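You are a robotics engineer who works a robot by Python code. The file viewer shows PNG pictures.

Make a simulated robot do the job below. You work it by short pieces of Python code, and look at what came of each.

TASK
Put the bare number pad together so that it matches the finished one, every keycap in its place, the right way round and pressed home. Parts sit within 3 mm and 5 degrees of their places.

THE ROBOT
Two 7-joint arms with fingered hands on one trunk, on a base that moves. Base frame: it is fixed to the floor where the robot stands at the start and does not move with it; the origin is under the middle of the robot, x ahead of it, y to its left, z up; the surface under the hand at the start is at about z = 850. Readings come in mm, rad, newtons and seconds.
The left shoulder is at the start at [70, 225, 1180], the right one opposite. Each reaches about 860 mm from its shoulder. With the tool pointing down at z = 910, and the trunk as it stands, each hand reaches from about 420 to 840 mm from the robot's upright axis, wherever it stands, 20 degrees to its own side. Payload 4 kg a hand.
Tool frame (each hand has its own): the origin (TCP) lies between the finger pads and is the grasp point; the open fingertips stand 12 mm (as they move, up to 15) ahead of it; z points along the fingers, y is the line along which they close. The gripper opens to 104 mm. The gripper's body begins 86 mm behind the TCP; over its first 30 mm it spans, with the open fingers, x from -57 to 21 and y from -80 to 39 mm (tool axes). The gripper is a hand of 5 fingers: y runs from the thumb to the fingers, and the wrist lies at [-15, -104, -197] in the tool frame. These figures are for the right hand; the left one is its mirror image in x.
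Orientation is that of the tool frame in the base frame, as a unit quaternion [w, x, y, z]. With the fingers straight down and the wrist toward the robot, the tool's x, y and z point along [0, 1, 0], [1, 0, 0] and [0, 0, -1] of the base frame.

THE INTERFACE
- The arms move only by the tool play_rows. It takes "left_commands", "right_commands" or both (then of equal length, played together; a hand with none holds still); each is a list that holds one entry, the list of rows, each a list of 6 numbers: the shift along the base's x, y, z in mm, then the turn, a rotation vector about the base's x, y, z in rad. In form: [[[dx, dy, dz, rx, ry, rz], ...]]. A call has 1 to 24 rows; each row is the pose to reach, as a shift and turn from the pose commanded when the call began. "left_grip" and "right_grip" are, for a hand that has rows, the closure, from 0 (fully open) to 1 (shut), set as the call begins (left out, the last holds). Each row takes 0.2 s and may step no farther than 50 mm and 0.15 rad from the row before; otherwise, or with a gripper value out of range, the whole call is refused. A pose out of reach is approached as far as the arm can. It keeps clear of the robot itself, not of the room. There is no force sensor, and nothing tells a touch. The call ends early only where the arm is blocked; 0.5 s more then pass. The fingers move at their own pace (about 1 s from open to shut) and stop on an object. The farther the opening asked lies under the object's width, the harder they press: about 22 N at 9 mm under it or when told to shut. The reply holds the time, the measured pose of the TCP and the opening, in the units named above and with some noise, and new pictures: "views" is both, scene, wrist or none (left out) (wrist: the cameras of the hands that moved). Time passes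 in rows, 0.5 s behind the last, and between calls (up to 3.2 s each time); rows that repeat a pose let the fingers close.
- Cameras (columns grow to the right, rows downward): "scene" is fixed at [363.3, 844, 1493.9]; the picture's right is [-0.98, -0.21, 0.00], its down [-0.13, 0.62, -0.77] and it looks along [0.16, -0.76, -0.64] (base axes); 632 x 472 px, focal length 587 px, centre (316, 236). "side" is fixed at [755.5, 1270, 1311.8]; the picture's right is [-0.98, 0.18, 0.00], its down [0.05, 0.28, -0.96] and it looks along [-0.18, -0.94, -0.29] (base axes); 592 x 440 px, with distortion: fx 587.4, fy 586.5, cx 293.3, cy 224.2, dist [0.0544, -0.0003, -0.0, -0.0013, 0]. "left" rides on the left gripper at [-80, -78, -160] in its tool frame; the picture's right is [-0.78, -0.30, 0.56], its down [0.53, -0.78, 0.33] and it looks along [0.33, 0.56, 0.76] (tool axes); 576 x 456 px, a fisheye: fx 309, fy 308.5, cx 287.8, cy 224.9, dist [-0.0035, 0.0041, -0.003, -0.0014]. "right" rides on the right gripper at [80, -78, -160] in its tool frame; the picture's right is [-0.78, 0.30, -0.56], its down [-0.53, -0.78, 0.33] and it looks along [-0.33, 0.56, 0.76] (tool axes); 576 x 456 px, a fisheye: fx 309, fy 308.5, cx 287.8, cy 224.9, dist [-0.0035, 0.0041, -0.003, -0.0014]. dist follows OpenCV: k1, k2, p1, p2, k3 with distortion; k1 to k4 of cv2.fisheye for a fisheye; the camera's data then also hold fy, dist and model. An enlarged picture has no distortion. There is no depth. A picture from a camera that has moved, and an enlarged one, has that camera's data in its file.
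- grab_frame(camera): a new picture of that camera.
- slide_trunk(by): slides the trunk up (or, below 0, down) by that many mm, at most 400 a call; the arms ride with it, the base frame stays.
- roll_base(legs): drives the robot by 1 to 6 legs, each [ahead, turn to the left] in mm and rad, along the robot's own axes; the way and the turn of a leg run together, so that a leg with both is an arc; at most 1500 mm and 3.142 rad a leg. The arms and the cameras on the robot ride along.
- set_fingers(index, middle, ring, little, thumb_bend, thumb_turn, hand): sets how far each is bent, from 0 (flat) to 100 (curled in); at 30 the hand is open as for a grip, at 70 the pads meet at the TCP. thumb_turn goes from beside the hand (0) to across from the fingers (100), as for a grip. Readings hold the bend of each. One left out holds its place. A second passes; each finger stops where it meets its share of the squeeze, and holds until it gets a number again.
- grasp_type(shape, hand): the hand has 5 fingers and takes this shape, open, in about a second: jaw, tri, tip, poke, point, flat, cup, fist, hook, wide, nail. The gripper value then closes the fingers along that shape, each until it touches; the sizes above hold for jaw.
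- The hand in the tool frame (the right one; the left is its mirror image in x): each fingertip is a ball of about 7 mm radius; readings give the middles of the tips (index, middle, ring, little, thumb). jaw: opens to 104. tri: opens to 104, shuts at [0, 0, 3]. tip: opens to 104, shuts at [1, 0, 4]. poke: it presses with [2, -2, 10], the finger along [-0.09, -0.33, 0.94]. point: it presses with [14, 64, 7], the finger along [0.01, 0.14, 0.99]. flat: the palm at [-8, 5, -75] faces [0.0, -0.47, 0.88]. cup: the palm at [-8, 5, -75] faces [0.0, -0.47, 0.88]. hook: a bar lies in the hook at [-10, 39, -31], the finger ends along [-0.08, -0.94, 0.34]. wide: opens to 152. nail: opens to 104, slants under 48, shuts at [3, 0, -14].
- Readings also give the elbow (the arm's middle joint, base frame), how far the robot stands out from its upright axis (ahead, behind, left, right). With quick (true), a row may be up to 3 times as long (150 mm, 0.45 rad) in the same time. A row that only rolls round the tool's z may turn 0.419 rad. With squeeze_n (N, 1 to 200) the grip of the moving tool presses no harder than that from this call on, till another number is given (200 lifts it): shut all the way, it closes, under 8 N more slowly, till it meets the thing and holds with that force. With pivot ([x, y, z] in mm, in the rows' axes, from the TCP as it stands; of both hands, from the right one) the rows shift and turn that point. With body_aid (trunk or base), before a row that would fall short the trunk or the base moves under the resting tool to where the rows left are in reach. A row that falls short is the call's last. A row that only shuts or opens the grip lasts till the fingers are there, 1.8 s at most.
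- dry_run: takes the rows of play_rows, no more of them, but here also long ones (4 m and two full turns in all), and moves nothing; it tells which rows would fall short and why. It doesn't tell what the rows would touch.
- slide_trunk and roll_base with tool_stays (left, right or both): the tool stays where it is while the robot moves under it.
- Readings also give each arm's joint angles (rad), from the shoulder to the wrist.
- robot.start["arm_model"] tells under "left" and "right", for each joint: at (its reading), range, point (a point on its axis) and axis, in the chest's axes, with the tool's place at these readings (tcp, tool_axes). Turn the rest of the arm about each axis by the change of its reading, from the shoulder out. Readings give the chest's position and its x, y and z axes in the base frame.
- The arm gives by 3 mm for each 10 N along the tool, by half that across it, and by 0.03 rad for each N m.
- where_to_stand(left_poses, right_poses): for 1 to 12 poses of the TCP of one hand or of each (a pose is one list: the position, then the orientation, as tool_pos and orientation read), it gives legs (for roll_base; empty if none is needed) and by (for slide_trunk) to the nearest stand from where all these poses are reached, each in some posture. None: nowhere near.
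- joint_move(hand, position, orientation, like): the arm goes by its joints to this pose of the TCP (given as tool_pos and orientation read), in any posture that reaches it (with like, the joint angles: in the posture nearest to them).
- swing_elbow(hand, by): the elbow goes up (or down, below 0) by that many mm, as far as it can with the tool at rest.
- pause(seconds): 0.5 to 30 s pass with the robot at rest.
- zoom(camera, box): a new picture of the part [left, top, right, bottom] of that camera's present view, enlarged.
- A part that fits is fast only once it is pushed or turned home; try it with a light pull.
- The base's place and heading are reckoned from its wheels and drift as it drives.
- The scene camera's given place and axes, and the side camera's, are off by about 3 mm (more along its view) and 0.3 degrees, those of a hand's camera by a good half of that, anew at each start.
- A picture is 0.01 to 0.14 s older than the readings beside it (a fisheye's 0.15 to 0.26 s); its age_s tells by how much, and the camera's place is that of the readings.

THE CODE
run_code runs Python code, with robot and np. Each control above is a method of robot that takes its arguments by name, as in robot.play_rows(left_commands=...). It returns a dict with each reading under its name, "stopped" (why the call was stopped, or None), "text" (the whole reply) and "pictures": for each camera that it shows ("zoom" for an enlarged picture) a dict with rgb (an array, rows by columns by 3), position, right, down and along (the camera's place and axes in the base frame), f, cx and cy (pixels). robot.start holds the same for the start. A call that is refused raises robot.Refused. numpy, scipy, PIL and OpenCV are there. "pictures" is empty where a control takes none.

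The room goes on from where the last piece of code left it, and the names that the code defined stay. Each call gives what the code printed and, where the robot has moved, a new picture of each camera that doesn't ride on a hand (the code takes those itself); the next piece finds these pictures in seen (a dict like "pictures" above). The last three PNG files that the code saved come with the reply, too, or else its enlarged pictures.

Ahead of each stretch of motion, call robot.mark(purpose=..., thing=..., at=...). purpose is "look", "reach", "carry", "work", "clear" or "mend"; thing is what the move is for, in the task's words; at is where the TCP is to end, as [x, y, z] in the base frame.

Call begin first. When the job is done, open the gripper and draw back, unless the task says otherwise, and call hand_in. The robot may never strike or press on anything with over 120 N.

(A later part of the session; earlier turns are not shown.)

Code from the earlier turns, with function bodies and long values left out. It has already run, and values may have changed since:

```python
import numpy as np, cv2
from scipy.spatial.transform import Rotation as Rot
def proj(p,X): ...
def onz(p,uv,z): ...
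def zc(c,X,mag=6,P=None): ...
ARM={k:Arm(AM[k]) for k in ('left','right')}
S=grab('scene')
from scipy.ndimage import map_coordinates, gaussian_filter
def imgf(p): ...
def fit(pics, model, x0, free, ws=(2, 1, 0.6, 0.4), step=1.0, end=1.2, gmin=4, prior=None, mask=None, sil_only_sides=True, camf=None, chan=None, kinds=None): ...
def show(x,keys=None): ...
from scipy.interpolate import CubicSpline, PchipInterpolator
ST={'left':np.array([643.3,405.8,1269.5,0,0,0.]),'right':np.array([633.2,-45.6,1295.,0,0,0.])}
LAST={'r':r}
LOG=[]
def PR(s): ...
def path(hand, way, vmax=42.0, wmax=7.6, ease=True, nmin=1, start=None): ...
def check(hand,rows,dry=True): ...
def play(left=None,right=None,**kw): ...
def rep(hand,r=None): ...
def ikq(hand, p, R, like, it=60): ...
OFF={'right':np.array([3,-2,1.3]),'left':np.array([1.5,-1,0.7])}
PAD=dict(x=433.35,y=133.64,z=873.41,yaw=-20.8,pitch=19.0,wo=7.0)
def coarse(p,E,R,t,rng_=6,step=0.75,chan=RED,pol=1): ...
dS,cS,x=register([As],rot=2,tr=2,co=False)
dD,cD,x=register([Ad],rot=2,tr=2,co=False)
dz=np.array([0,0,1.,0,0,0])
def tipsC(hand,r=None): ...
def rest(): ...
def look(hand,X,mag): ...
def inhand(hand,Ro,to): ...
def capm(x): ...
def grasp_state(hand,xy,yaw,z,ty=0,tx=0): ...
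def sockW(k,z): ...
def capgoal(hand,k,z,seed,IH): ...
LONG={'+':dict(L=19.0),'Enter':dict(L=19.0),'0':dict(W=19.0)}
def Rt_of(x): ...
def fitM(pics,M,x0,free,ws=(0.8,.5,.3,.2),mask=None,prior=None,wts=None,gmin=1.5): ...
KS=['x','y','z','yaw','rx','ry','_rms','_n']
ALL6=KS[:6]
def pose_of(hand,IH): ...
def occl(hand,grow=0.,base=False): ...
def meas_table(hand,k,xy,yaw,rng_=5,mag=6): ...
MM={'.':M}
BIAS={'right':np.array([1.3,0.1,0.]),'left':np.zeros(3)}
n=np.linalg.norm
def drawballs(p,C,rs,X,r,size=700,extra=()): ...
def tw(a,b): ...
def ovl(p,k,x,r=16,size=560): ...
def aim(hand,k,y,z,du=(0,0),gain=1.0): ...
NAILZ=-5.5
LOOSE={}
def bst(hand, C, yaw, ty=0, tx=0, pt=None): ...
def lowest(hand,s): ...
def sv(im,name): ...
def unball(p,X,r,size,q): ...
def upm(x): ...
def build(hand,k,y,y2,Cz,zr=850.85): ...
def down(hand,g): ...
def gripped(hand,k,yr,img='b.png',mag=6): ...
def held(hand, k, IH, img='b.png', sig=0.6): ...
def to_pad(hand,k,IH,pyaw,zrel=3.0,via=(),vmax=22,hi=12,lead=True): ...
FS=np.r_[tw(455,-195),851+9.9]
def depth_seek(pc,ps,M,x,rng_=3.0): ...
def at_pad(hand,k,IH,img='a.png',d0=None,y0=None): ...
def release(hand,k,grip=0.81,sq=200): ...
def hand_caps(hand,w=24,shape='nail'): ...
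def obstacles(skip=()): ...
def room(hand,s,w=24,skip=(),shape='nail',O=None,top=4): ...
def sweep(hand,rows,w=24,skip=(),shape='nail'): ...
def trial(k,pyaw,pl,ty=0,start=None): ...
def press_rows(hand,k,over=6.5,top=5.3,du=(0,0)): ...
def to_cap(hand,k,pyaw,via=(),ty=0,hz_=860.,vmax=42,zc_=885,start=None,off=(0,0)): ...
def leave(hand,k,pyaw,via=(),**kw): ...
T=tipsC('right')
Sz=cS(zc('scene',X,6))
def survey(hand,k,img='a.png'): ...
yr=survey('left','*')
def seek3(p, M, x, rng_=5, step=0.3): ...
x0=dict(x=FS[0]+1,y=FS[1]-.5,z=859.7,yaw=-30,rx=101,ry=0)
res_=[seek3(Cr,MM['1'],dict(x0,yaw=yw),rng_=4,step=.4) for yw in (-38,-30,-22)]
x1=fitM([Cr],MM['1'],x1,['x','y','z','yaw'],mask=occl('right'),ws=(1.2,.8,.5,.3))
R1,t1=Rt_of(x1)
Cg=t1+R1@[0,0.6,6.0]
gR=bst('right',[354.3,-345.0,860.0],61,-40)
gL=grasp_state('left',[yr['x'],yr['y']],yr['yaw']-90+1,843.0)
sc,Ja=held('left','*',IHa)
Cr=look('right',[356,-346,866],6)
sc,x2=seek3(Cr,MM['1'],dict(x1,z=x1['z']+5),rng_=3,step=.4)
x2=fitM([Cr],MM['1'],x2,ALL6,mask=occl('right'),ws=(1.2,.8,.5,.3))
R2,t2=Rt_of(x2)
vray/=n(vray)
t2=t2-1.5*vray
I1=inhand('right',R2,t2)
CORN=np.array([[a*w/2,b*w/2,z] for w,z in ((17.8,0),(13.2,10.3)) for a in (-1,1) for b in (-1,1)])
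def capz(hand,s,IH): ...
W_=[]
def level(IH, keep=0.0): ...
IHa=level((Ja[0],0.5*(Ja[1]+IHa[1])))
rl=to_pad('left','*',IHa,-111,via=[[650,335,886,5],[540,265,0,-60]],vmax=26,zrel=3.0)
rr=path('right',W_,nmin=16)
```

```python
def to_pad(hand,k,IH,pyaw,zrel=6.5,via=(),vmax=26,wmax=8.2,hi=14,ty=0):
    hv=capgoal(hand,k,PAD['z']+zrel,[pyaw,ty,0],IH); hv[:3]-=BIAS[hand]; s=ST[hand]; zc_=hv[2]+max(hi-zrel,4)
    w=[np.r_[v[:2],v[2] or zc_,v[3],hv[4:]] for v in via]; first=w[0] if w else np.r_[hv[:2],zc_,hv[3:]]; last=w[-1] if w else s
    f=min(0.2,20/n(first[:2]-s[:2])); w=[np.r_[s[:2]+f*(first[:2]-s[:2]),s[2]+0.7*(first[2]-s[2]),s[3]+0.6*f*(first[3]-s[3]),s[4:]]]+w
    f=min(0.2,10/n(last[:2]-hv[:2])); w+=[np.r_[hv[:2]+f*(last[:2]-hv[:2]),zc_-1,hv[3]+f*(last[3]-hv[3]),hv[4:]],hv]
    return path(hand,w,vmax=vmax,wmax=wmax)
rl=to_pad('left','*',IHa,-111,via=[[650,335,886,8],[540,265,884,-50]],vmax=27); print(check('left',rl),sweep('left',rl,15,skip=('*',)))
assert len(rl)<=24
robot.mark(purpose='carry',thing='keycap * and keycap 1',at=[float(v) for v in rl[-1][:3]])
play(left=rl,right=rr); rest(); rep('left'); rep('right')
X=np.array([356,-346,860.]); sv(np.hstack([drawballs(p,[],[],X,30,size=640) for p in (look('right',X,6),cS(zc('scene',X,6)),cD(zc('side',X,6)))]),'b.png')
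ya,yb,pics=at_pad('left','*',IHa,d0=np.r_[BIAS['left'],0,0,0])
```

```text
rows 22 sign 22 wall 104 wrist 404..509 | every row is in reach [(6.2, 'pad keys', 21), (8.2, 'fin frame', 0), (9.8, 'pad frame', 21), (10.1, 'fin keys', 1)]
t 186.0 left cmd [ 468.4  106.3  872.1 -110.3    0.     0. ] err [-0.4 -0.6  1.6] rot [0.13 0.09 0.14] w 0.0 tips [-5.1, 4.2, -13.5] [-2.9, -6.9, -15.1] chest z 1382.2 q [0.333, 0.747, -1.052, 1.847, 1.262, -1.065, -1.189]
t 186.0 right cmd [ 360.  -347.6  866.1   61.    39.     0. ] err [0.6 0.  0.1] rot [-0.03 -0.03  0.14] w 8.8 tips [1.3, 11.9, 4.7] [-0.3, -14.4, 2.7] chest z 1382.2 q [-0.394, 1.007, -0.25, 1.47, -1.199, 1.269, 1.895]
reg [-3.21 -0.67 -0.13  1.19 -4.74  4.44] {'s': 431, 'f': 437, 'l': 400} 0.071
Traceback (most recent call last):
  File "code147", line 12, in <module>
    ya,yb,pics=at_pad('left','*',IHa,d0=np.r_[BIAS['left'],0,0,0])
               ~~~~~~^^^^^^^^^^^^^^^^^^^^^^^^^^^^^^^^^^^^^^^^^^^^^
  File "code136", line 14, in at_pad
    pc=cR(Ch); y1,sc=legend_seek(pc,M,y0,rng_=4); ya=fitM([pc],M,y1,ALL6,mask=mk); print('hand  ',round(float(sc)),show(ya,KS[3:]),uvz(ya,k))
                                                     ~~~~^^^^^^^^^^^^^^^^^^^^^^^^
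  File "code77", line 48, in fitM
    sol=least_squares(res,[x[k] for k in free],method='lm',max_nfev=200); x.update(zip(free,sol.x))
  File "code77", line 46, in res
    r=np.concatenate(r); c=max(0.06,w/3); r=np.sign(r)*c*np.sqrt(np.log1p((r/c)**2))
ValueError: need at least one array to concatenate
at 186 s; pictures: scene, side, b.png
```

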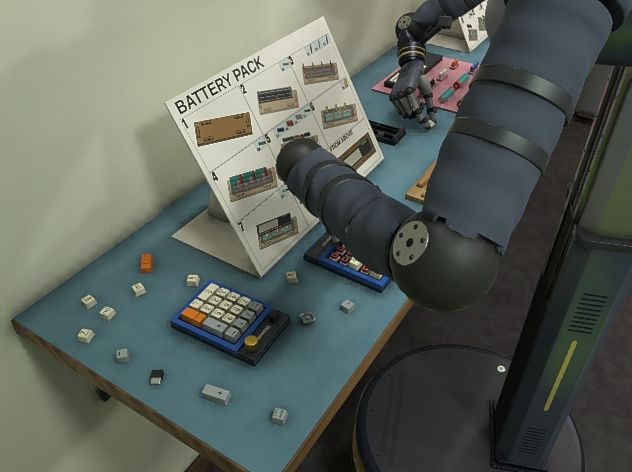

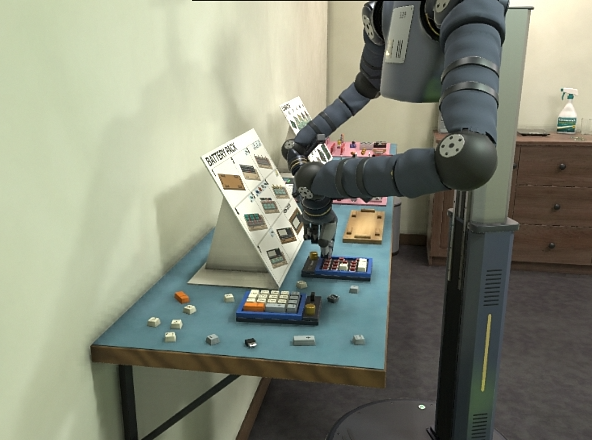

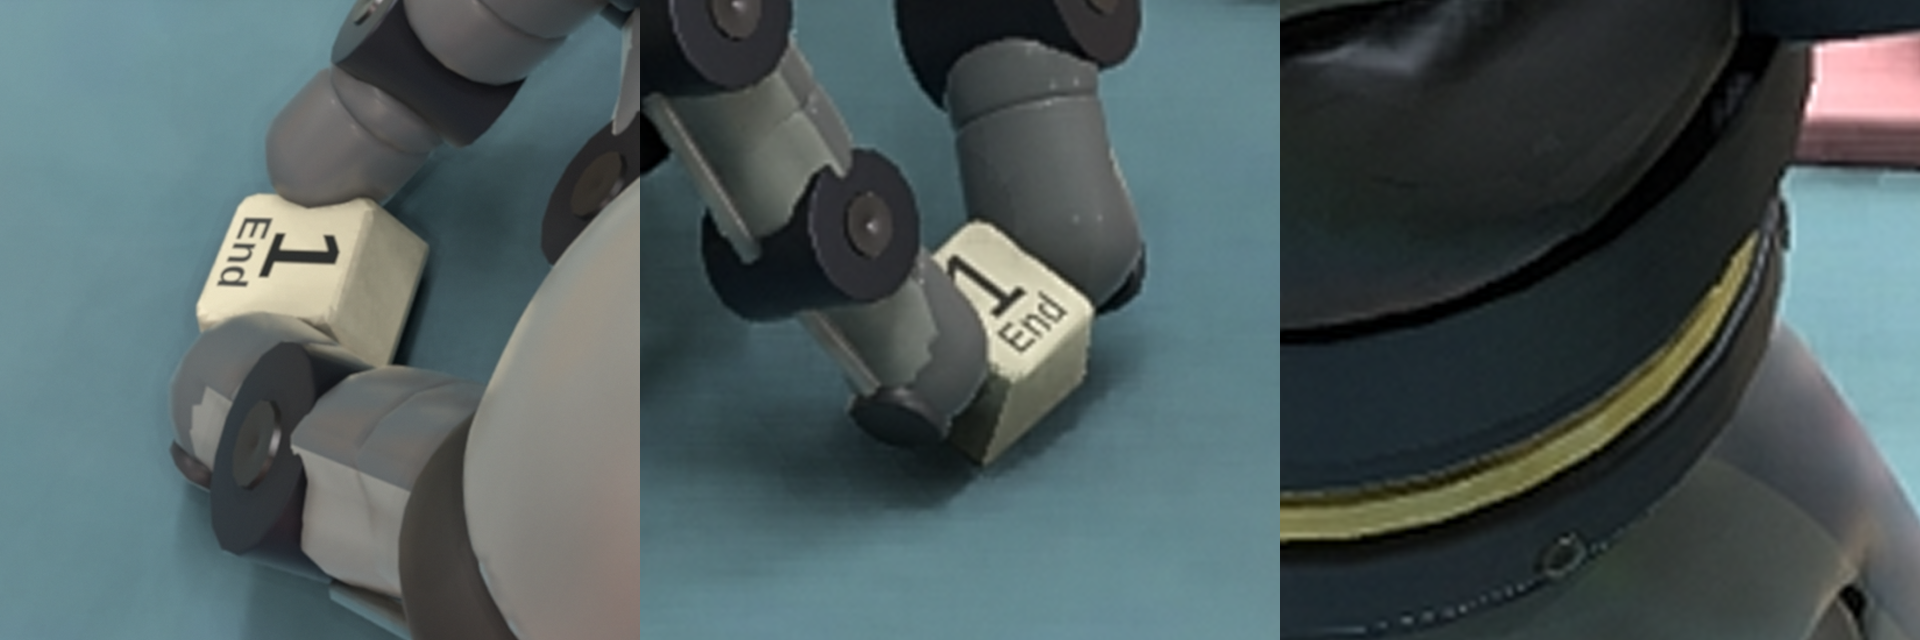

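```python
X=onz(cS(S),[[307,317]],856)[0]; print(X); Xs=X
Sz=cS(zc('scene',X,6)); Dz=cD(zc('side',X,6))
sv(np.hstack([drawballs(p,[],[],X,24,size=640) for p in (Sz,Dz)]),'a.png')
print(rl.round(0).tolist())
```

```text
[496.82474256 272.00036124 856.        ]
[[715.0, 323.0, 866.0, 50.0, 0.0, 0.0], [702.0, 326.0, 878.0, 44.0, 0.0, 0.0], [689.0, 329.0, 882.0, 36.0, 0.0, 0.0], [678.0, 332.0, 884.0, 28.0, 0.0, 0.0], [667.0, 334.0, 885.0, 20.0, 0.0, 0.0], [655.0, 335.0, 886.0, 11.0, 0.0, 0.0], [642.0, 334.0, 886.0, 3.0, 0.0, 0.0], [627.0, 330.0, 886.0, -5.0, 0.0, 0.0], [610.0, 322.0, 886.0, -13.0, 0.0, 0.0], [593.0, 311.0, 885.0, -21.0, 0.0, 0.0], [577.0, 299.0, 885.0, -29.0, 0.0, 0.0], [561.0, 286.0, 885.0, -37.0, 0.0, 0.0], [547.0, 272.0, 884.0, -46.0, 0.0, 0.0], [535.0, 258.0, 884.0, -54.0, 0.0, 0.0], [524.0, 241.0, 883.0, -62.0, 0.0, 0.0], [514.0, 221.0, 883.0, -70.0, 0.0, 0.0], [505.0, 199.0, 883.0, -78.0, 0.0, 0.0], [495.0, 175.0, 882.0, -86.0, 0.0, 0.0], [487.0, 151.0, 881.0, -94.0, 0.0, 0.0], [478.0, 128.0, 880.0, -102.0, 0.0, 0.0], [471.0, 112.0, 877.0, -108.0, 0.0, 0.0], [468.0, 106.0, 872.0, -110.0, 0.0, 0.0]]
at 186 s; pictures: a.png
```

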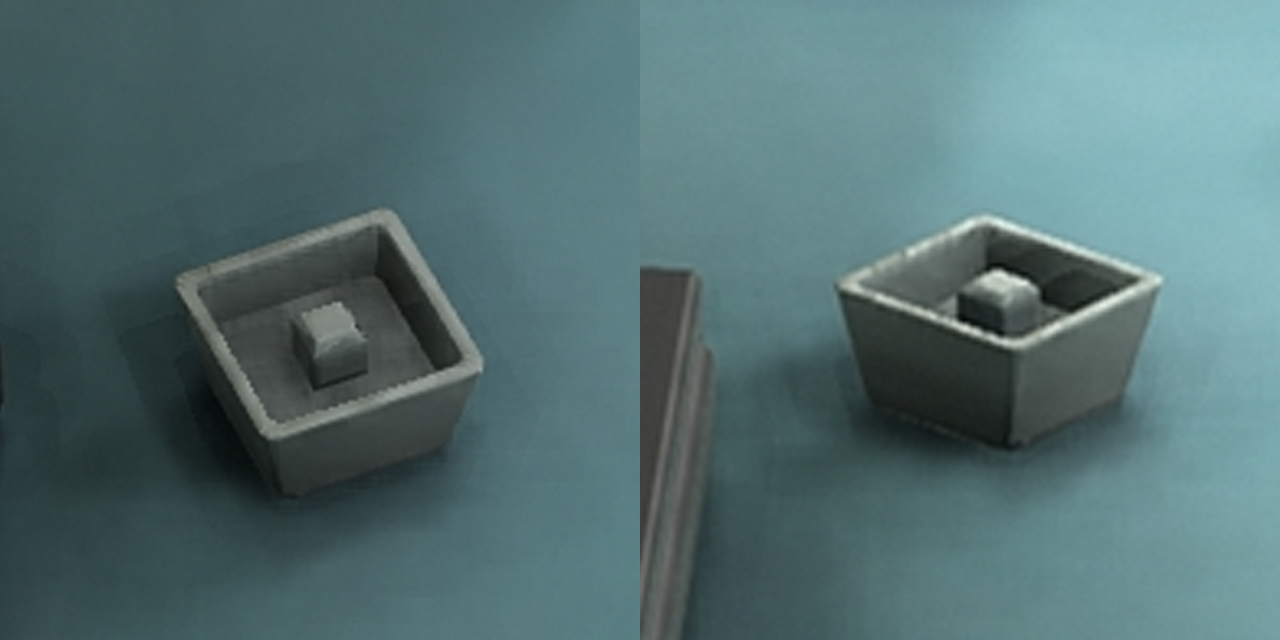

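```python
def qpath(hand,rows,q0,q1,s0):
    Q=[np.array(q0,float)]; m=len(rows); st=np.vstack([s0,rows]); c=np.r_[0,np.cumsum(n(np.diff(st[:,:3],axis=0),axis=1)+4*n(np.diff(st[:,3:],axis=0),axis=1))]; c/=c[-1]
    for f,s in zip(np.r_[0,c[1:]],st):
        q,e=ikq(hand,*PR(s),np.array(q0)*(1-f)+np.array(q1)*f,it=40); Q.append(q)
    return np.array(Q[1:])
def bias(hand,Q,dt=0.2):
    A=ARM[hand]; out=[]
    for a,b in zip(Q[:-1],Q[1:]):
        m=(a+b)/2; d=(b-a); f=lambda q:(lambda p,R:p+R@[0,0,-10])(*A.fk(q)[:2]); R=A.fk(m)[1]
        out.append(-R.T@(f(m+d)-2*f(m)+f(m-d))/dt)
    return np.array(out)   # mm/s, summed over time; tool axes
def case(name,hand,s0,rows,q0,q1):
    Q=qpath(hand,rows,q0,q1,s0); B=bias(hand,Q); print(name,'sum',B.sum(0).round(0),'z running',np.cumsum(B[:,2]).round(0).astype(int).tolist(),'max dq',np.abs(np.diff(Q,axis=0)).max().round(2))
s0=np.array([358.5,-275.7,868.9,70.1,0,-.7]); r_=path('right',[np.r_[tw(427,-60),869,69.5,0,-0.7],np.r_[tw(424,110),869,69,0,-0.7]],vmax=15,start=s0)
case('4a','right',s0,r_,[0.476,1.414,-1.773,2.047,-0.38,-0.017,0.841],[0.843,0.73,-1.991,2.046,0.077,-0.607,0.799])
s0=r_[-1]; r_=path('right',[np.r_[tw(405,165),869.5,69,0,-0.7],np.r_[tw(380,203),872,69,0,-0.7]],vmax=9,start=s0)
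case('4b','right',s0,r_,[0.843,0.73,-1.991,2.046,0.077,-0.607,0.799],[0.803,0.429,-1.934,1.946,0.138,-0.798,0.836])
s0=np.array([419.8,23.9,855.4,70.7,0,0]); r_=path('right',[[425,50,875,70,0,0],[447,156,876,68,0,-3],[447.5,156.3,869,68,0,-3]],vmax=20,start=s0)
case('4 nail','right',s0,r_,[0.792,0.49,-1.972,1.939,0.101,-0.73,0.826],[0.778,0.129,-1.878,1.686,0.197,-0.822,0.85])
s0=np.array([455.8,340.2,855.2,1.1,0,0]); r_=path('left',[[450,320,871,0,0,0],[406.7,164.9,878,-20,1,-2],[406.7,164.9,869,-20,1,-2]],vmax=20,start=s0)
case('0 nail','left',s0,r_,[-0.733,0.443,0.141,2.033,0.344,-0.675,0.152],[-0.806,0.278,-0.215,2.21,0.016,-0.691,-0.007])
case('* nail','left',np.array([720.7,322.3,855,51.6,0,0]),rl,[0.244,0.227,-0.22,1.372,-0.316,-1.274,1.157],[0.333,0.747,-1.052,1.847,1.262,-1.065,-1.189])
for t_,e in LOG:
    if 70<t_<110 and 'right' in e: print(t_,e['right'][0].round(0).tolist())
```

```text
4a sum [-40.  30.  32.] z running [0, 1, 3, 5, 7, 9, 11, 13, 15, 18, 20, 22, 24, 26, 29, 31, 32, 32] max dq 0.05
4b sum [-9. -1. 10.] z running [0, 1, 2, 2, 3, 4, 5, 6, 7, 8, 8, 9, 10, 10] max dq 0.03
4 nail sum [-23.   3.  25.] z running [0, 1, 5, 9, 13, 16, 20, 24, 25, 25] max dq 0.05
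0 nail sum [-11.  -6.  43.] z running [1, 4, 10, 15, 19, 24, 29, 33, 38, 42, 43, 43] max dq 0.05
* nail sum [ 27. 163. 141.] z running [1, 9, 21, 32, 44, 55, 65, 73, 77, 79, 80, 81, 85, 92, 100, 107, 114, 121, 129, 137, 140, 141] max dq 0.18
70.1 [388.0, -202.0, 863.0, 2.0, 0.0, 0.0]
71.6 [388.0, -202.0, 863.0, 2.0, 0.0, 0.0]
75.2 [398.0, 137.0, 890.0, 67.0, 0.0, 0.0]
78.2 [384.0, 43.0, 862.0, 57.0, 0.0, 0.0]
79.3 [386.0, 42.0, 862.0, 58.0, 0.0, 0.0]
80.8 [386.0, 42.0, 870.0, 58.0, 0.0, 0.0]
84.4 [398.0, 136.0, 890.0, 70.0, -2.0, 0.0]
85.9 [396.0, 136.0, 884.0, 70.0, -2.0, 0.0]
86.9 [396.0, 136.0, 884.0, 70.0, -2.0, 0.0]
88.4 [396.0, 136.0, 884.0, 70.0, -2.0, 0.0]
89.8 [391.0, 116.0, 900.0, 70.0, -0.0, 6.0]
91.4 [390.0, 115.0, 887.0, 70.0, 0.0, 6.0]
95.3 [446.0, -362.0, 882.0, 3.0, 0.0, 0.0]
96.9 [447.0, -360.0, 862.0, 3.0, 0.0, 0.0]
97.8 [447.0, -360.0, 862.0, 3.0, 0.0, 0.0]
99.1 [447.0, -360.0, 871.0, 3.0, 0.0, 0.0]
104.5 [429.0, 161.0, 888.0, 64.0, -1.0, -2.0]
108.2 [361.0, -277.0, 878.0, 70.0, 0.0, -4.0]
109.8 [358.0, -276.0, 861.0, 70.0, 0.0, -4.0]
at 186 s; pictures: none, as the robot has not moved
```

```python
Sz=cS(zc('scene',Xs,6)); Dz=cD(zc('side',Xs,6)); best=None
for yw in range(0,90,8):
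    xx=dict(x=Xs[0],y=Xs[1],z=850.85,yaw=yw); s_,dx_,dy_=coarse(Sz,*upm(xx),rng_=4,step=.5,chan=None)
    if best is None or s_>best[0]: best=(s_,dict(xx,x=xx['x']+dx_,y=xx['y']+dy_))
US=fit([Sz,Dz],upm,best[1],['x','y','yaw'],ws=(1.5,1,.6,.4),gmin=2,step=.6,end=1.6); US={k:v for k,v in US.items() if k[0]!='_'}; print(show(US))
LOOSE['*'].update(x=US['x'],y=US['y'],yaw=US['yaw'])
gR=ST['right'].copy(); robot.mark(purpose='clear',thing='keycap 1',at=[float(v) for v in gR[:3]])
play(right=[gR],right_grip=0.72,squeeze_n=200)
C1=np.array([357.5,-346.8,851]); hR=grasp_state('right',C1[:2],60,887)
rr=path('right',[gR+[0,0,14,0,-3,0],hR],nmin=14)
rl=to_cap('left','-',25.7,via=[[520,240,895,-70],[640,350,895,-10]]); print(check('left',rl),sweep('left',rl,28)); print(check('right',rr))
robot.mark(purpose='reach',thing='keycap -',at=[float(v) for v in rl[-1][:3]])
play(left=rl,right=rr,left_grip=0.74); rest(); rep('left'); rep('right')
yr=survey('left','-')
sv(np.hstack([drawballs(p,[],[],C1+[0,0,15],40,size=640) for p in (look('right',C1,5),cS(zc('scene',C1,6)))]),'b.png')
```

```text
{'x': 495.14, 'y': 276.63, 'z': 850.85, 'yaw': 36.03}
rows 22 sign 57 wall 152 wrist 401..523 | every row is in reach [(11.3, '-', 21), (11.4, 'pad keys', 0), (15.0, 'pad frame', 0), (19.4, 'pad knob', 0)]
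rows 14 sign 127 wall 101 wrist 381..492 | every row is in reach
t 192.8 left cmd [727.  394.6 860.   25.7   0.    0. ] err [ 0.5 -0.2 -0.3] rot [ 0.1  -0.06  0.13] w 26.7 tips [-1.5, 20.2, -13.8] [-2.1, -20.4, -14.7] chest z 1384.3 q [0.223, 0.555, -0.305, 1.356, 0.166, -0.935, 0.757]
t 192.8 right cmd [ 362.4 -351.1  887.    60.     0.     0. ] err [-0.2  1.5 -1.3] rot [0.03 0.11 0.09] w 29.1 tips [0.2, 21.9, 3.7] [-0.3, -22.8, 3.5] chest z 1384.3 q [-1.089, 1.009, 0.206, 1.986, -1.482, 0.565, 1.747]
- {'x': 729.25, 'y': 395.97, 'yaw': 26.14, '_rms': 0.03, '_n': [80]} free z 848.27 0.026
fixed cameras {'x': 728.52, 'y': 394.3, 'z': 850.84, 'yaw': 25.7} -> hand {'x': 729.45, 'y': 396.3, 'z': 850.85, 'yaw': 25.94} legend points 69
at 193 s; pictures: scene, side, a.png, b.png
```

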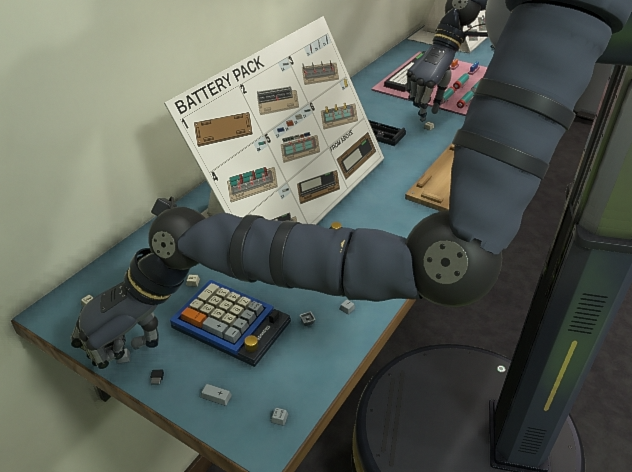

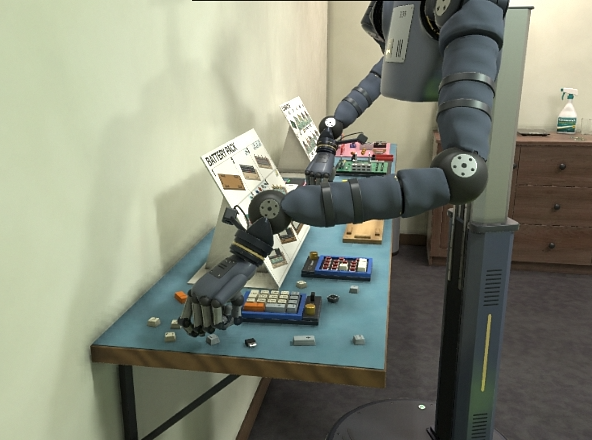

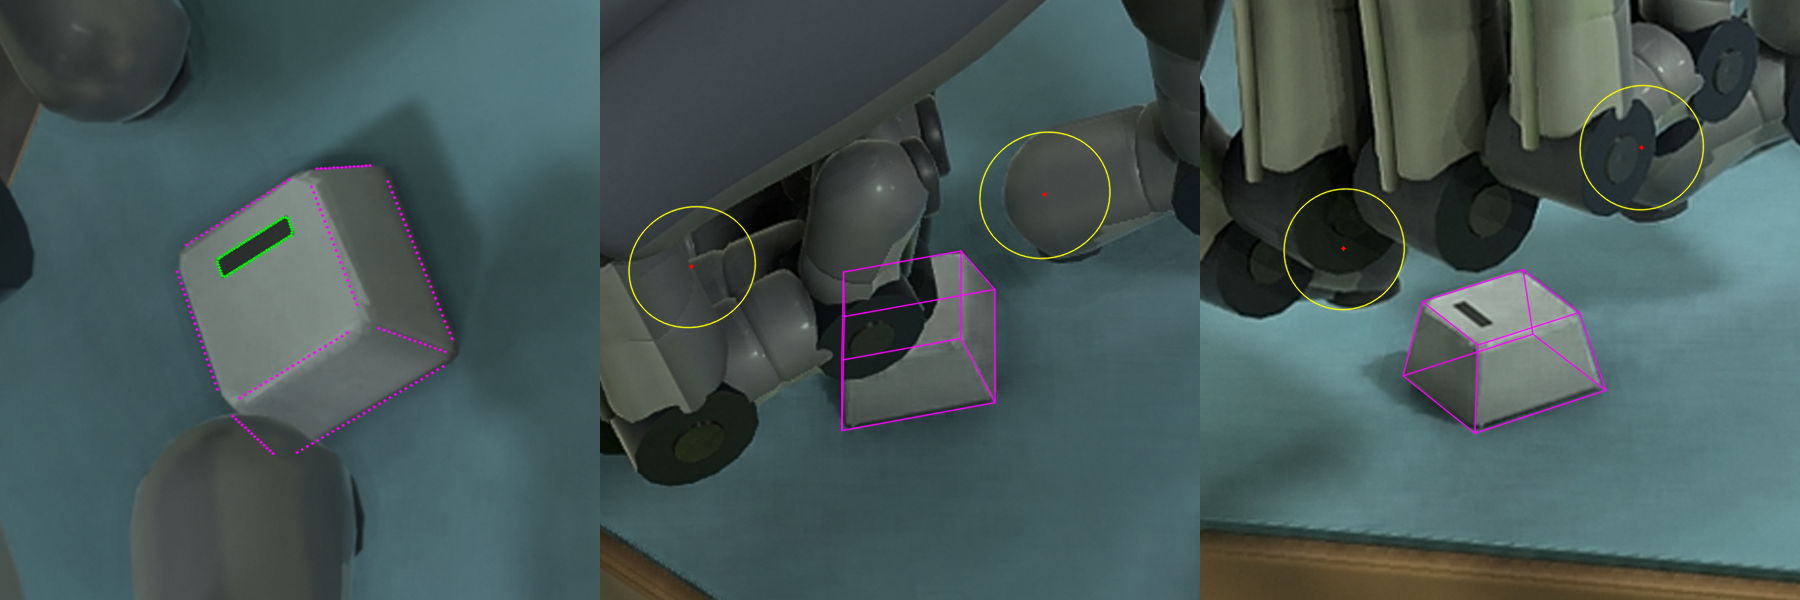

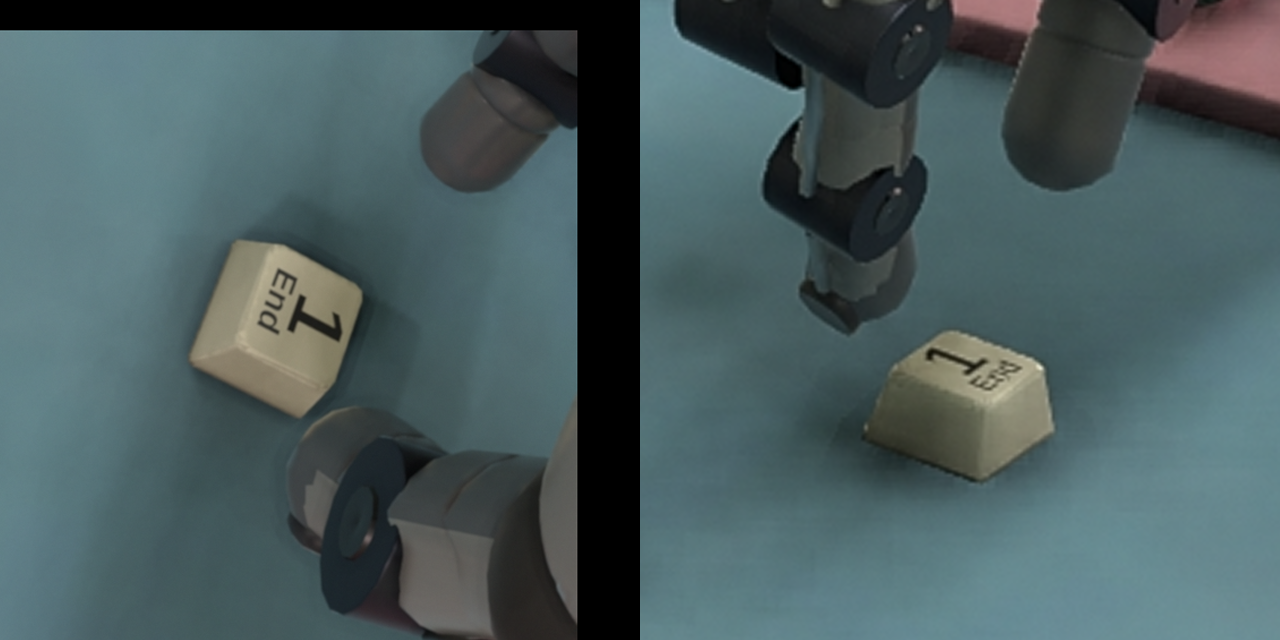

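```python
def survey(hand,k,img='a.png',rng_=3):
    x=LOOSE[k]; y,y2,Cz=meas_table(hand,k,[x['x'],x['y']],x['yaw'],rng_=rng_,mag=6 if k not in LONG else 5.5)
    zr=850.85+0.8*(y2['z']-849.86); yr=build(hand,k,y2,y2,Cz,zr=zr); print('fixed cameras',show(x,KS[:4]),'-> hand',show(yr,KS[:4]),'legend points',int((MM[k]['K']=='l').sum()))
    T=tipsC(hand); X=np.array([x['x'],x['y'],862])
    sv(np.hstack([ovl(Cz,k,yr,24,520)]+[drawballs(p,T[[0,4]],[7,7.4],X,36,size=520,extra=[capm(x)]) for p in (cS(zc('scene',X,6)),cD(zc('side',X,6)))]),img); return yr
yr=survey('left','-',img='c.png')
gL=grasp_state('left',[yr['x'],yr['y']],yr['yaw'],yr['z']+OFF['left'][2]+NAILZ-1.5)
play(left=down('left',gL),left_grip=0.78)
play(left=[gL],left_grip=1.0,squeeze_n=9); rep('left')
y1,IHa=gripped('left','-',dict(yr,z=yr['z']-1.2),img=None)
X=np.array([728.5,394.3,858]); A=np.hstack([drawballs(p,[],[],X,24,size=600) for p in (look('left',X,6),cD(zc('side',X,6)))])
robot.mark(purpose='carry',thing='keycap -',at=[float(v) for v in (gL+10*dz)[:3]])
play(left=[gL+4*dz,gL+10*dz]); rep('left'); sc,Ja=held('left','-',IHa); X=X+[0,0,8.5]
sv(np.vstack([A,np.hstack([drawballs(p,[],[],X,24,size=600) for p in (look('left',X,6),cD(zc('side',X,6)))])]),'a.png')
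```

```text
- {'x': 729.24, 'y': 395.99, 'yaw': 26.13, '_rms': 0.02, '_n': [82]} free z 848.27 0.024
fixed cameras {'x': 728.52, 'y': 394.3, 'z': 850.84, 'yaw': 25.7} -> hand {'x': 729.84, 'y': 397.08, 'z': 849.58, 'yaw': 25.98} legend points 69
t 194.6 left cmd [728.3 397.4 840.6  26.    0.    0. ] err [ 0.8 -1.3  2.6] rot [ 0.04 -0.16  0.01] w 13.7 tips [-3.0, 14.8, -13.5] [-2.2, -14.5, -13.9] chest z 1384.3 q [0.239, 0.534, -0.312, 1.281, 0.154, -0.876, 0.75]
gripped 34 {'x': 730.25, 'y': 397.02, 'z': 848.38, 'yaw': 25.32, 'rx': -0.42, 'ry': 0.98, '_rms': 0.02, '_n': [159]} [-3.14 -0.46 -5.8 ]
t 195.5 left cmd [728.3 397.4 850.6  26.    0.    0. ] err [-0.2  0.4  1.6] rot [ 0.1  -0.06 -0.15] w 13.2 tips [-2.6, 12.6, -15.0] [-3.4, -15.9, -14.6] chest z 1384.2 q [0.232, 0.545, -0.307, 1.314, 0.164, -0.904, 0.747]
held 34 {'x': 729.43, 'y': 395.11, 'z': 859.24, 'yaw': 27.37, 'rx': -1.91, 'ry': -0.39, '_rms': 0.04, '_n': [159]} [-4.49 -2.04 -6.66] w 13.2
at 195 s; pictures: scene, side, c.png, b.png, a.png
```

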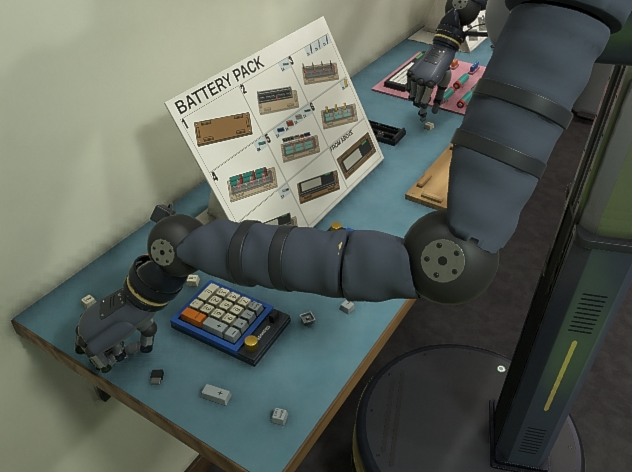

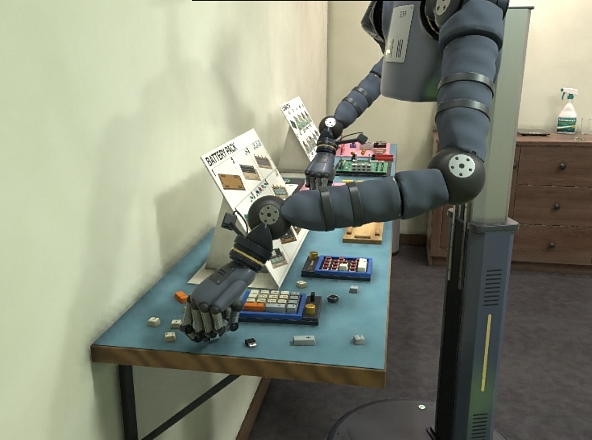

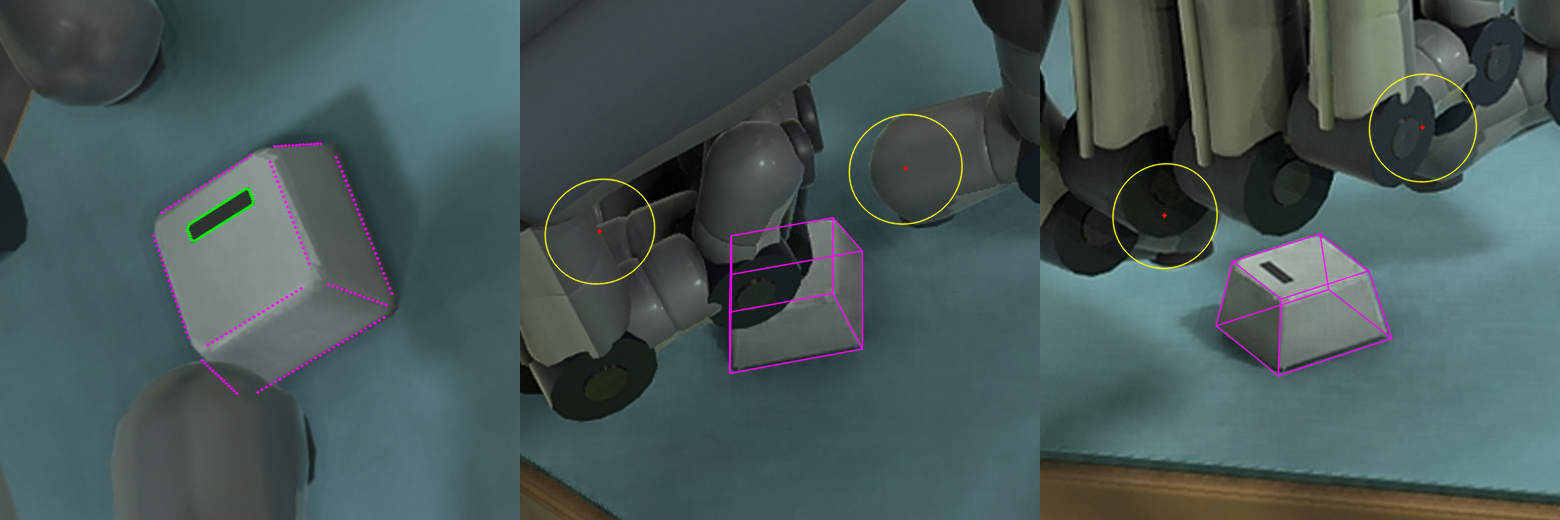

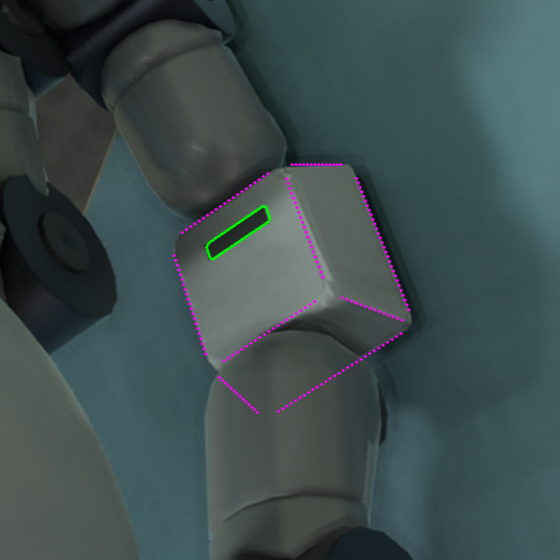

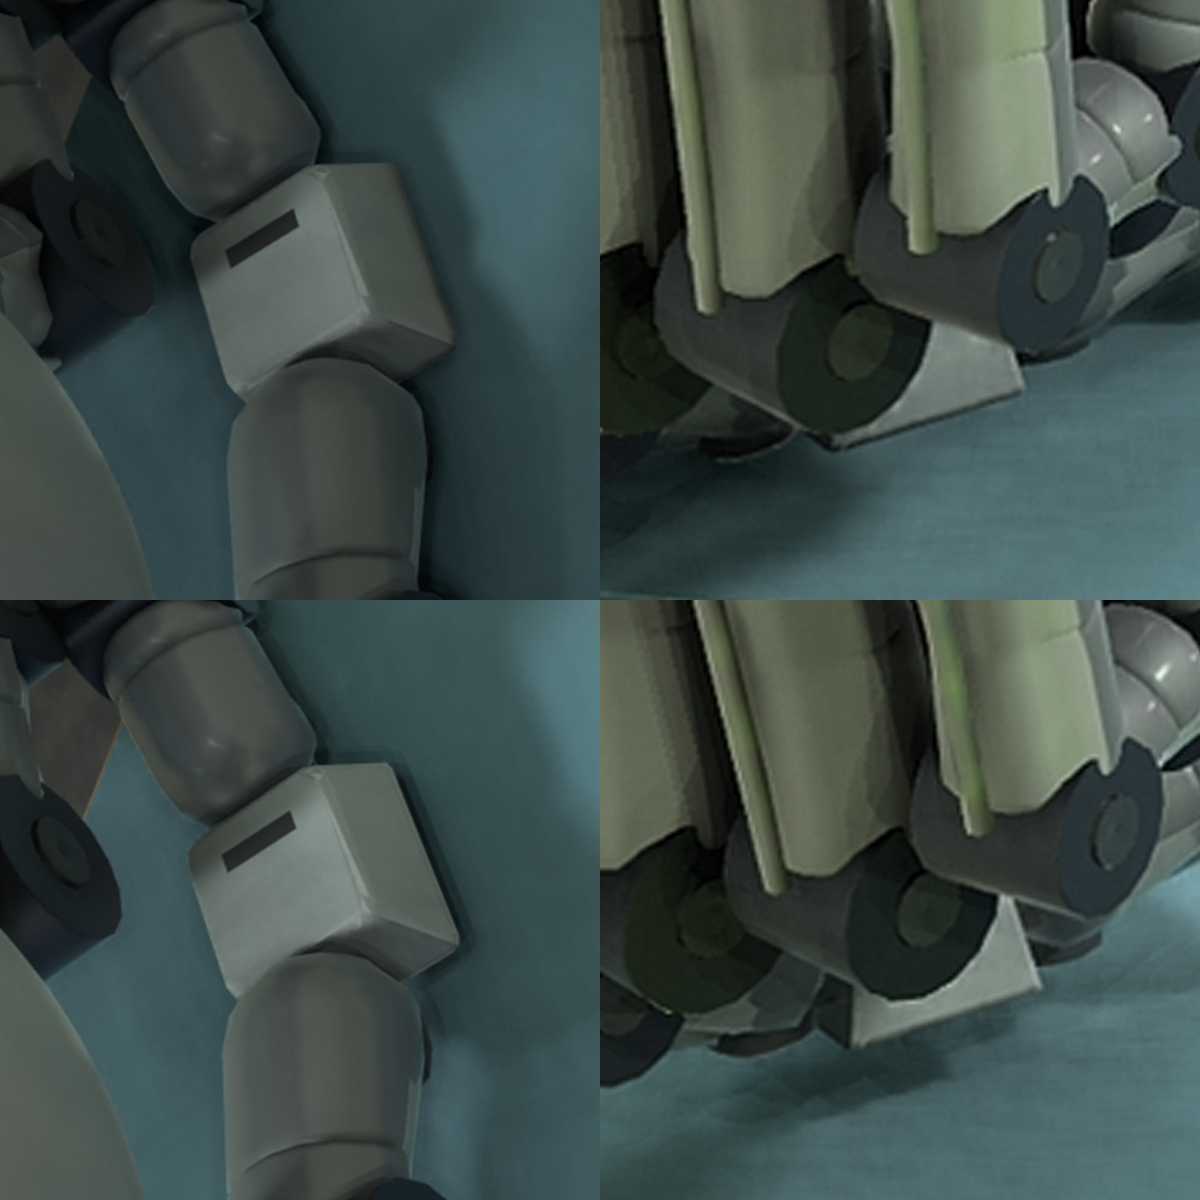

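```python
def dense(hand,way,start=None,N=60):
    Wp=np.array([ST[hand] if start is None else start]+[np.array(w,float) for w in way]); cost=lambda d:n(d[:,:3],axis=1)/30+n(d[:,3:],axis=1)/7
    u=np.r_[0,np.cumsum(np.maximum(cost(np.diff(Wp,axis=0)),1e-3)**0.75)]; f=PchipInterpolator(u,Wp,axis=0); P=f(np.linspace(0,u[-1],800)); sc=np.r_[0,np.cumsum(cost(np.diff(P,axis=0)))]
    return np.array([[np.interp(t,sc,P[:,j]) for j in range(6)] for t in np.linspace(0,sc[-1],N+1)])
def gentle(hand,way,budget=45,vmax=24,wmax=6.5,N=None):
    P=dense(hand,way); q=np.array(LAST['r'][hand+'_joint angles']); Q=[]
    for s in P: q,e=ikq(hand,*PR(s),q,it=14); Q.append(q)
    B=bias(hand,np.array(Q),dt=1.0); c=gaussian_filter(np.maximum(np.abs(B[:,2]),0.5*n(B,axis=1)),2,mode='nearest'); D_=np.diff(P,axis=0)
    tmin=0.2*np.maximum(n(D_[:,:3],axis=1)/vmax,n(D_[:,3:],axis=1)/wmax); t=np.maximum(np.sqrt(c)*np.sqrt(c).sum()/budget,tmin); T_=np.r_[0,np.cumsum(t)]
    m=T_[-1]/0.2; nch=int(np.ceil(m/22.6)); per=N or int(np.ceil(m/nch+1.3)); w=np.ones(per); w[0]=.5; w[-1]=.35; w[-2]=.8
    w=np.tile(w,nch); tt=np.cumsum(w)/w.sum()*T_[-1]; rows=np.array([[np.interp(x,T_,P[:,j]) for j in range(6)] for x in tt])
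    print('gentle: rows',len(rows),'in',nch,'calls; bias',(B/t[:,None]).sum(0).round(0)); return rows,nch
def pad_way(hand,k,IH,pyaw,zrel=6.5,via=(),hi=13,ty=0):
    hv=capgoal(hand,k,PAD['z']+zrel,[pyaw,ty,0],IH); hv[:3]-=BIAS[hand]; s=ST[hand]; zc_=hv[2]+max(hi-zrel,3.5)
    w=[np.r_[v[:2],v[2] or zc_,v[3],hv[4:]] for v in via]; first=w[0] if w else np.r_[hv[:2],zc_,hv[3:]]; last=w[-1] if w else s
    f=min(0.2,14/n(first[:2]-s[:2])); w=[np.r_[s[:2]+f*(first[:2]-s[:2]),s[2]+0.6*(first[2]-s[2]),s[3]+0.6*f*(first[3]-s[3]),s[4:]]]+w
    f=min(0.2,8/n(last[:2]-hv[:2])); return w+[np.r_[hv[:2]+f*(last[:2]-hv[:2]),zc_-1,hv[3]+f*(last[3]-hv[3]),hv[4:]],hv]
def haul(hand,k,IH,rows,nch,other=None):
    # play the carry; stop if the cap is gone or has slid
    oh='right' if hand=='left' else 'left'; ims=[]
    for ch in np.array_split(rows,nch):
        play(**{hand:ch}); w=LAST['r'][hand+'_grip_width']
        if w<5: raise RuntimeError('lost it')
        y0=pose_of(hand,IH); X=np.array([y0['x'],y0['y'],y0['z']+6]); ims.append(drawballs(look(hand,X,6),[],[],X,20,size=420)); sc,J=held(hand,k,IH,img=None)
    return ims
r=robot.grasp_type(shape='nail',hand='right'); LAST['r']=r
IHa=level((Ja[0],Ja[1]-0.5*(Ja[1][2]+5.8)/0.8*np.array([.42,.42,.8]))); print(IHa[1].round(2)); BIAS['left']=np.array([-2.0,-0.5,0.4])
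rows,nch=gentle('left',pad_way('left','-',IHa,-21,via=[[660,350,880,14],[535,255,0,-8]],zrel=8.5)); print(check('left',rows),sweep('left',rows,15,skip=('-',)))
```

```text
[-4.27 -1.81 -6.23]
gentle: rows 54 in 3 calls; bias [17. 20. 40.]
rows 54 sign 45 wall 153 wrist 342..526 | every row is in reach [(2.9, 'pad knob', 53), (6.7, 'fin keys', 25), (7.4, 'pad keys', 53), (9.4, 'seated 4', 47)]
at 198 s; pictures: scene, side
```

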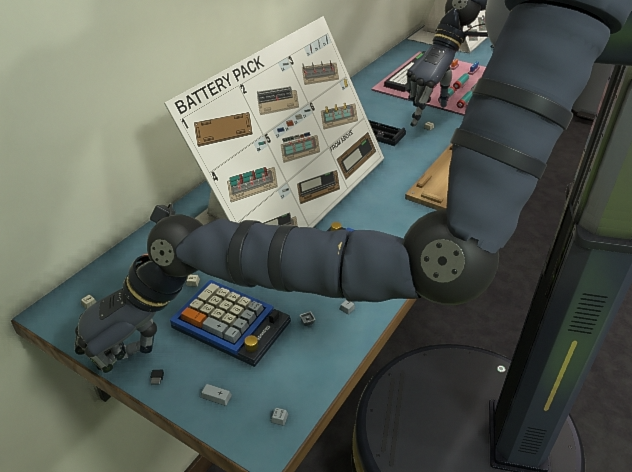

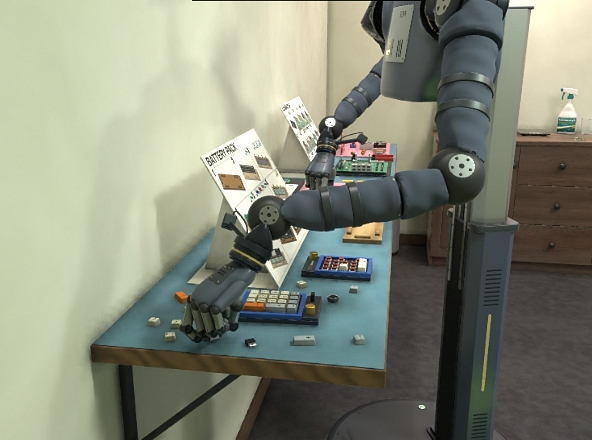

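```python
rows,nch=gentle('left',pad_way('left','-',IHa,-21,via=[[660,350,880,14],[535,255,0,-8]],zrel=8.5),budget=50)
robot.mark(purpose='carry',thing='keycap -',at=[float(v) for v in rows[-1][:3]])
y0=pose_of('left',IHa); X=np.array([y0['x'],y0['y'],y0['z']+6]); im0=drawballs(look('left',X,6),[],[],X,20,size=420)
ims=haul('left','-',IHa,rows,nch); sv(np.hstack([im0]+ims),'b.png'); rest(); rep('left')
ya,yb,pics=at_pad('left','-',IHa,d0=np.r_[BIAS['left'],0,-4,5])
```

```text
gentle: rows 46 in 2 calls; bias [19. 23. 44.]
held 40 {'x': 544.98, 'y': 266.69, 'z': 886.55, 'yaw': -4.58, 'rx': -1.45, 'ry': -0.42, '_rms': 0.04, '_n': [158]} [-4.51 -2.08 -6.56] w 13.2
held 37 {'x': 459.78, 'y': 93.52, 'z': 880.61, 'yaw': -23.35, 'rx': -2.0, 'ry': -1.7, '_rms': 0.04, '_n': [158]} [-5.08 -2.53 -5.33] w 11.0
t 210.3 left cmd [463.   94.6 873.3 -22.2   0.   -0. ] err [-0.7 -0.5  0.4] rot [0.1  0.06 0.18] w 11.0 tips [-4.9, 11.7, -12.6] [-3.1, -14.9, -14.3] chest z 1381.6 q [-0.335, 0.496, -0.693, 2.126, -0.171, -0.972, 0.529]
reg [-2.31 -0.18 -0.56  0.13 -9.43  3.94] {'s': 126, 'f': 440, 'l': 252} 0.1
hand   38 {'yaw': -23.26, 'rx': -0.88, 'ry': -1.96, '_rms': 0.04, '_n': [155]} [ 0.63 -0.97  6.62]
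stereo [(37, 0.0, 0.2), (34, 0.2, 0.2)] [ 0.59 -0.92  6.54]
at 212 s; pictures: scene, side, b.png, a.png
```

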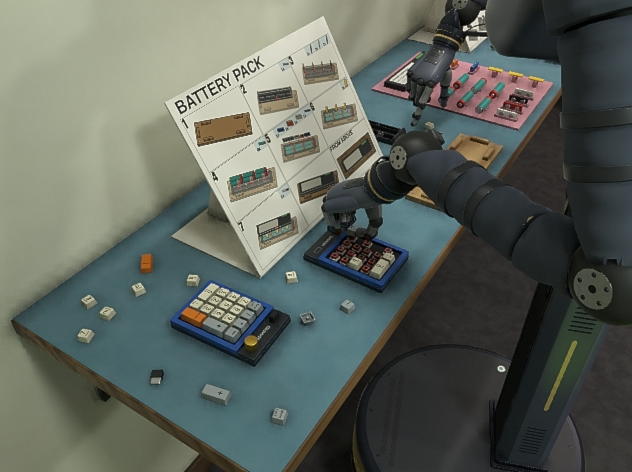

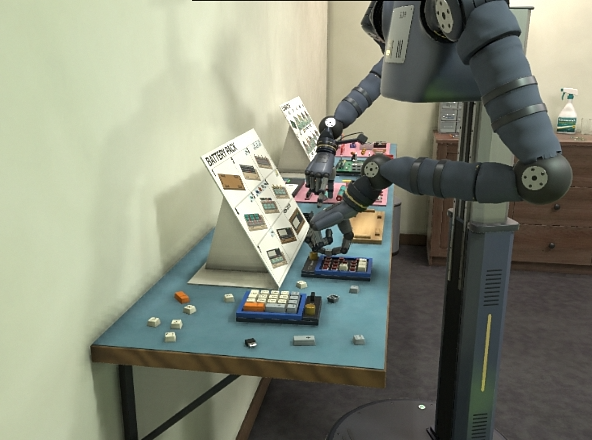

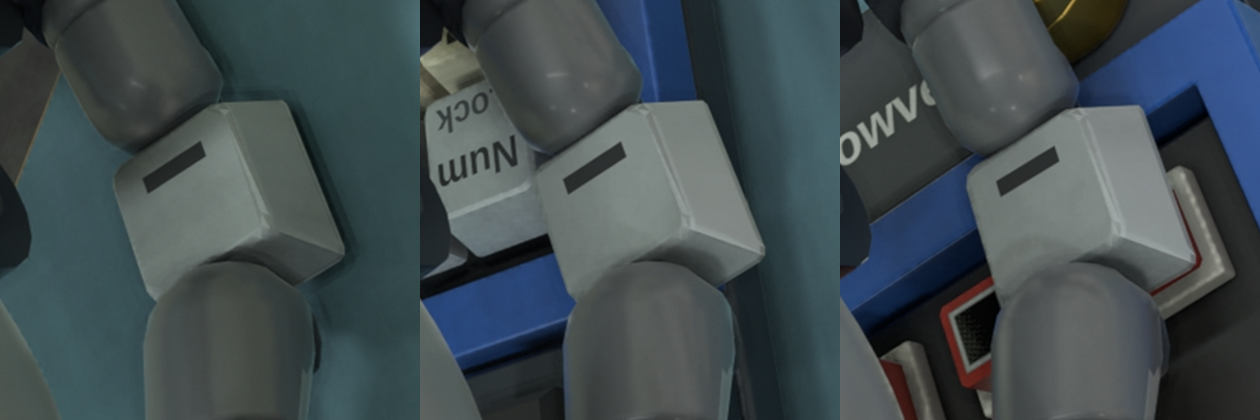

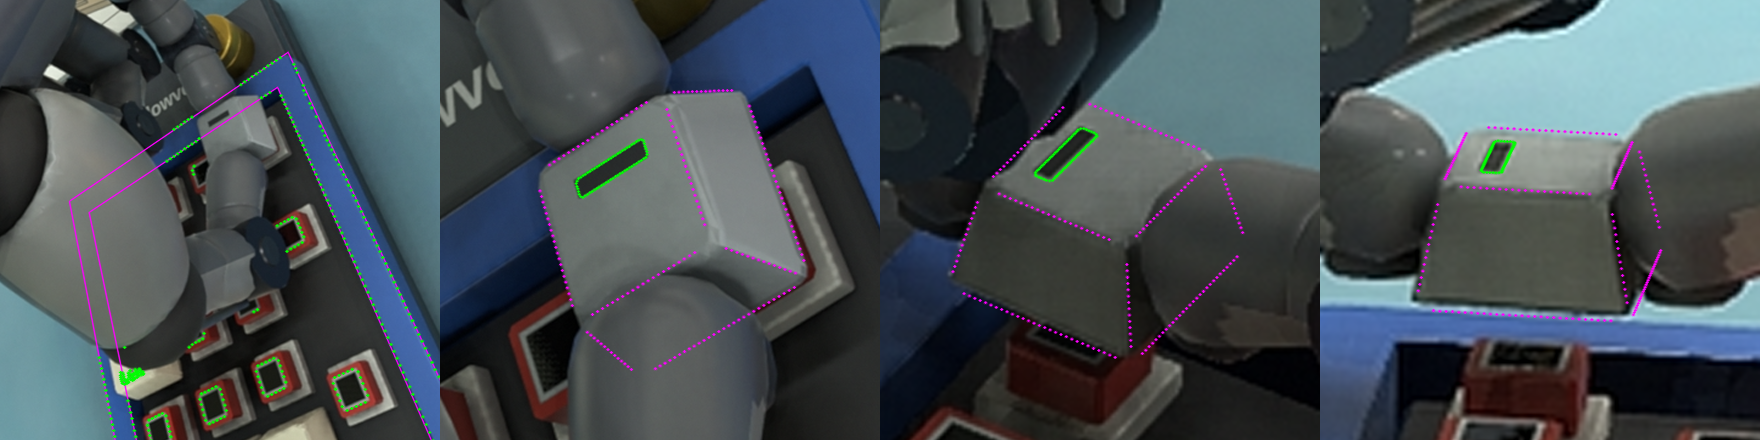

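```python
print([(l[0],list(l[1])) for l in LOG[-4:]])
def lower(hand,k,y,z,gain=0.0,lift=0.0,img='a.png'):
    g,J=aim(hand,k,y,z,gain=gain); s=ST[hand]; print('move',(g-s).round(2))
    play(**{hand:[np.r_[g[:2],max(s[2]-0.3*(s[2]-g[2]),g[2]+lift),g[3:]],g]}); rest(); rep(hand)
    return at_pad(hand,k,inhand(hand,*Rt_of(dict(y,**dict(zip('xyz',sockW(k,PAD['z']+z))),yaw=PAD['yaw']))),d0=LAST['d'],img=img)
ya,yb,pics=lower('left','-',yb,3.5)
```

```text
[(194.6, ['left']), (195.5, ['left']), (203.0, ['left']), (208.6, ['left'])]
move [ 0.89  0.49 -3.04  2.46  0.    0.  ]
t 215.6 left cmd [463.9  95.1 870.3 -19.7   0.   -0. ] err [-0.3 -0.2  0.9] rot [-0.07  0.09  0.21] w 11.6 tips [-3.4, 11.8, -14.0] [-4.0, -16.1, -13.3] chest z 1381.6 q [-0.353, 0.471, -0.677, 2.117, -0.208, -0.976, 0.557]
reg [ -2.43   0.36   0.13  -0.68 -11.53   6.1 ] {'s': 128, 'f': 442, 'l': 249} 0.092
hand   31 {'yaw': -15.67, 'rx': 0.52, 'ry': -1.59, '_rms': 0.04, '_n': [156]} [-0.52 -0.63  4.6 ]
stereo [(31, 0.4, 0.2), (33, 0.6, 0.2)] [-0.73 -0.42  4.2 ]
at 218 s; pictures: scene, side, a.png
```

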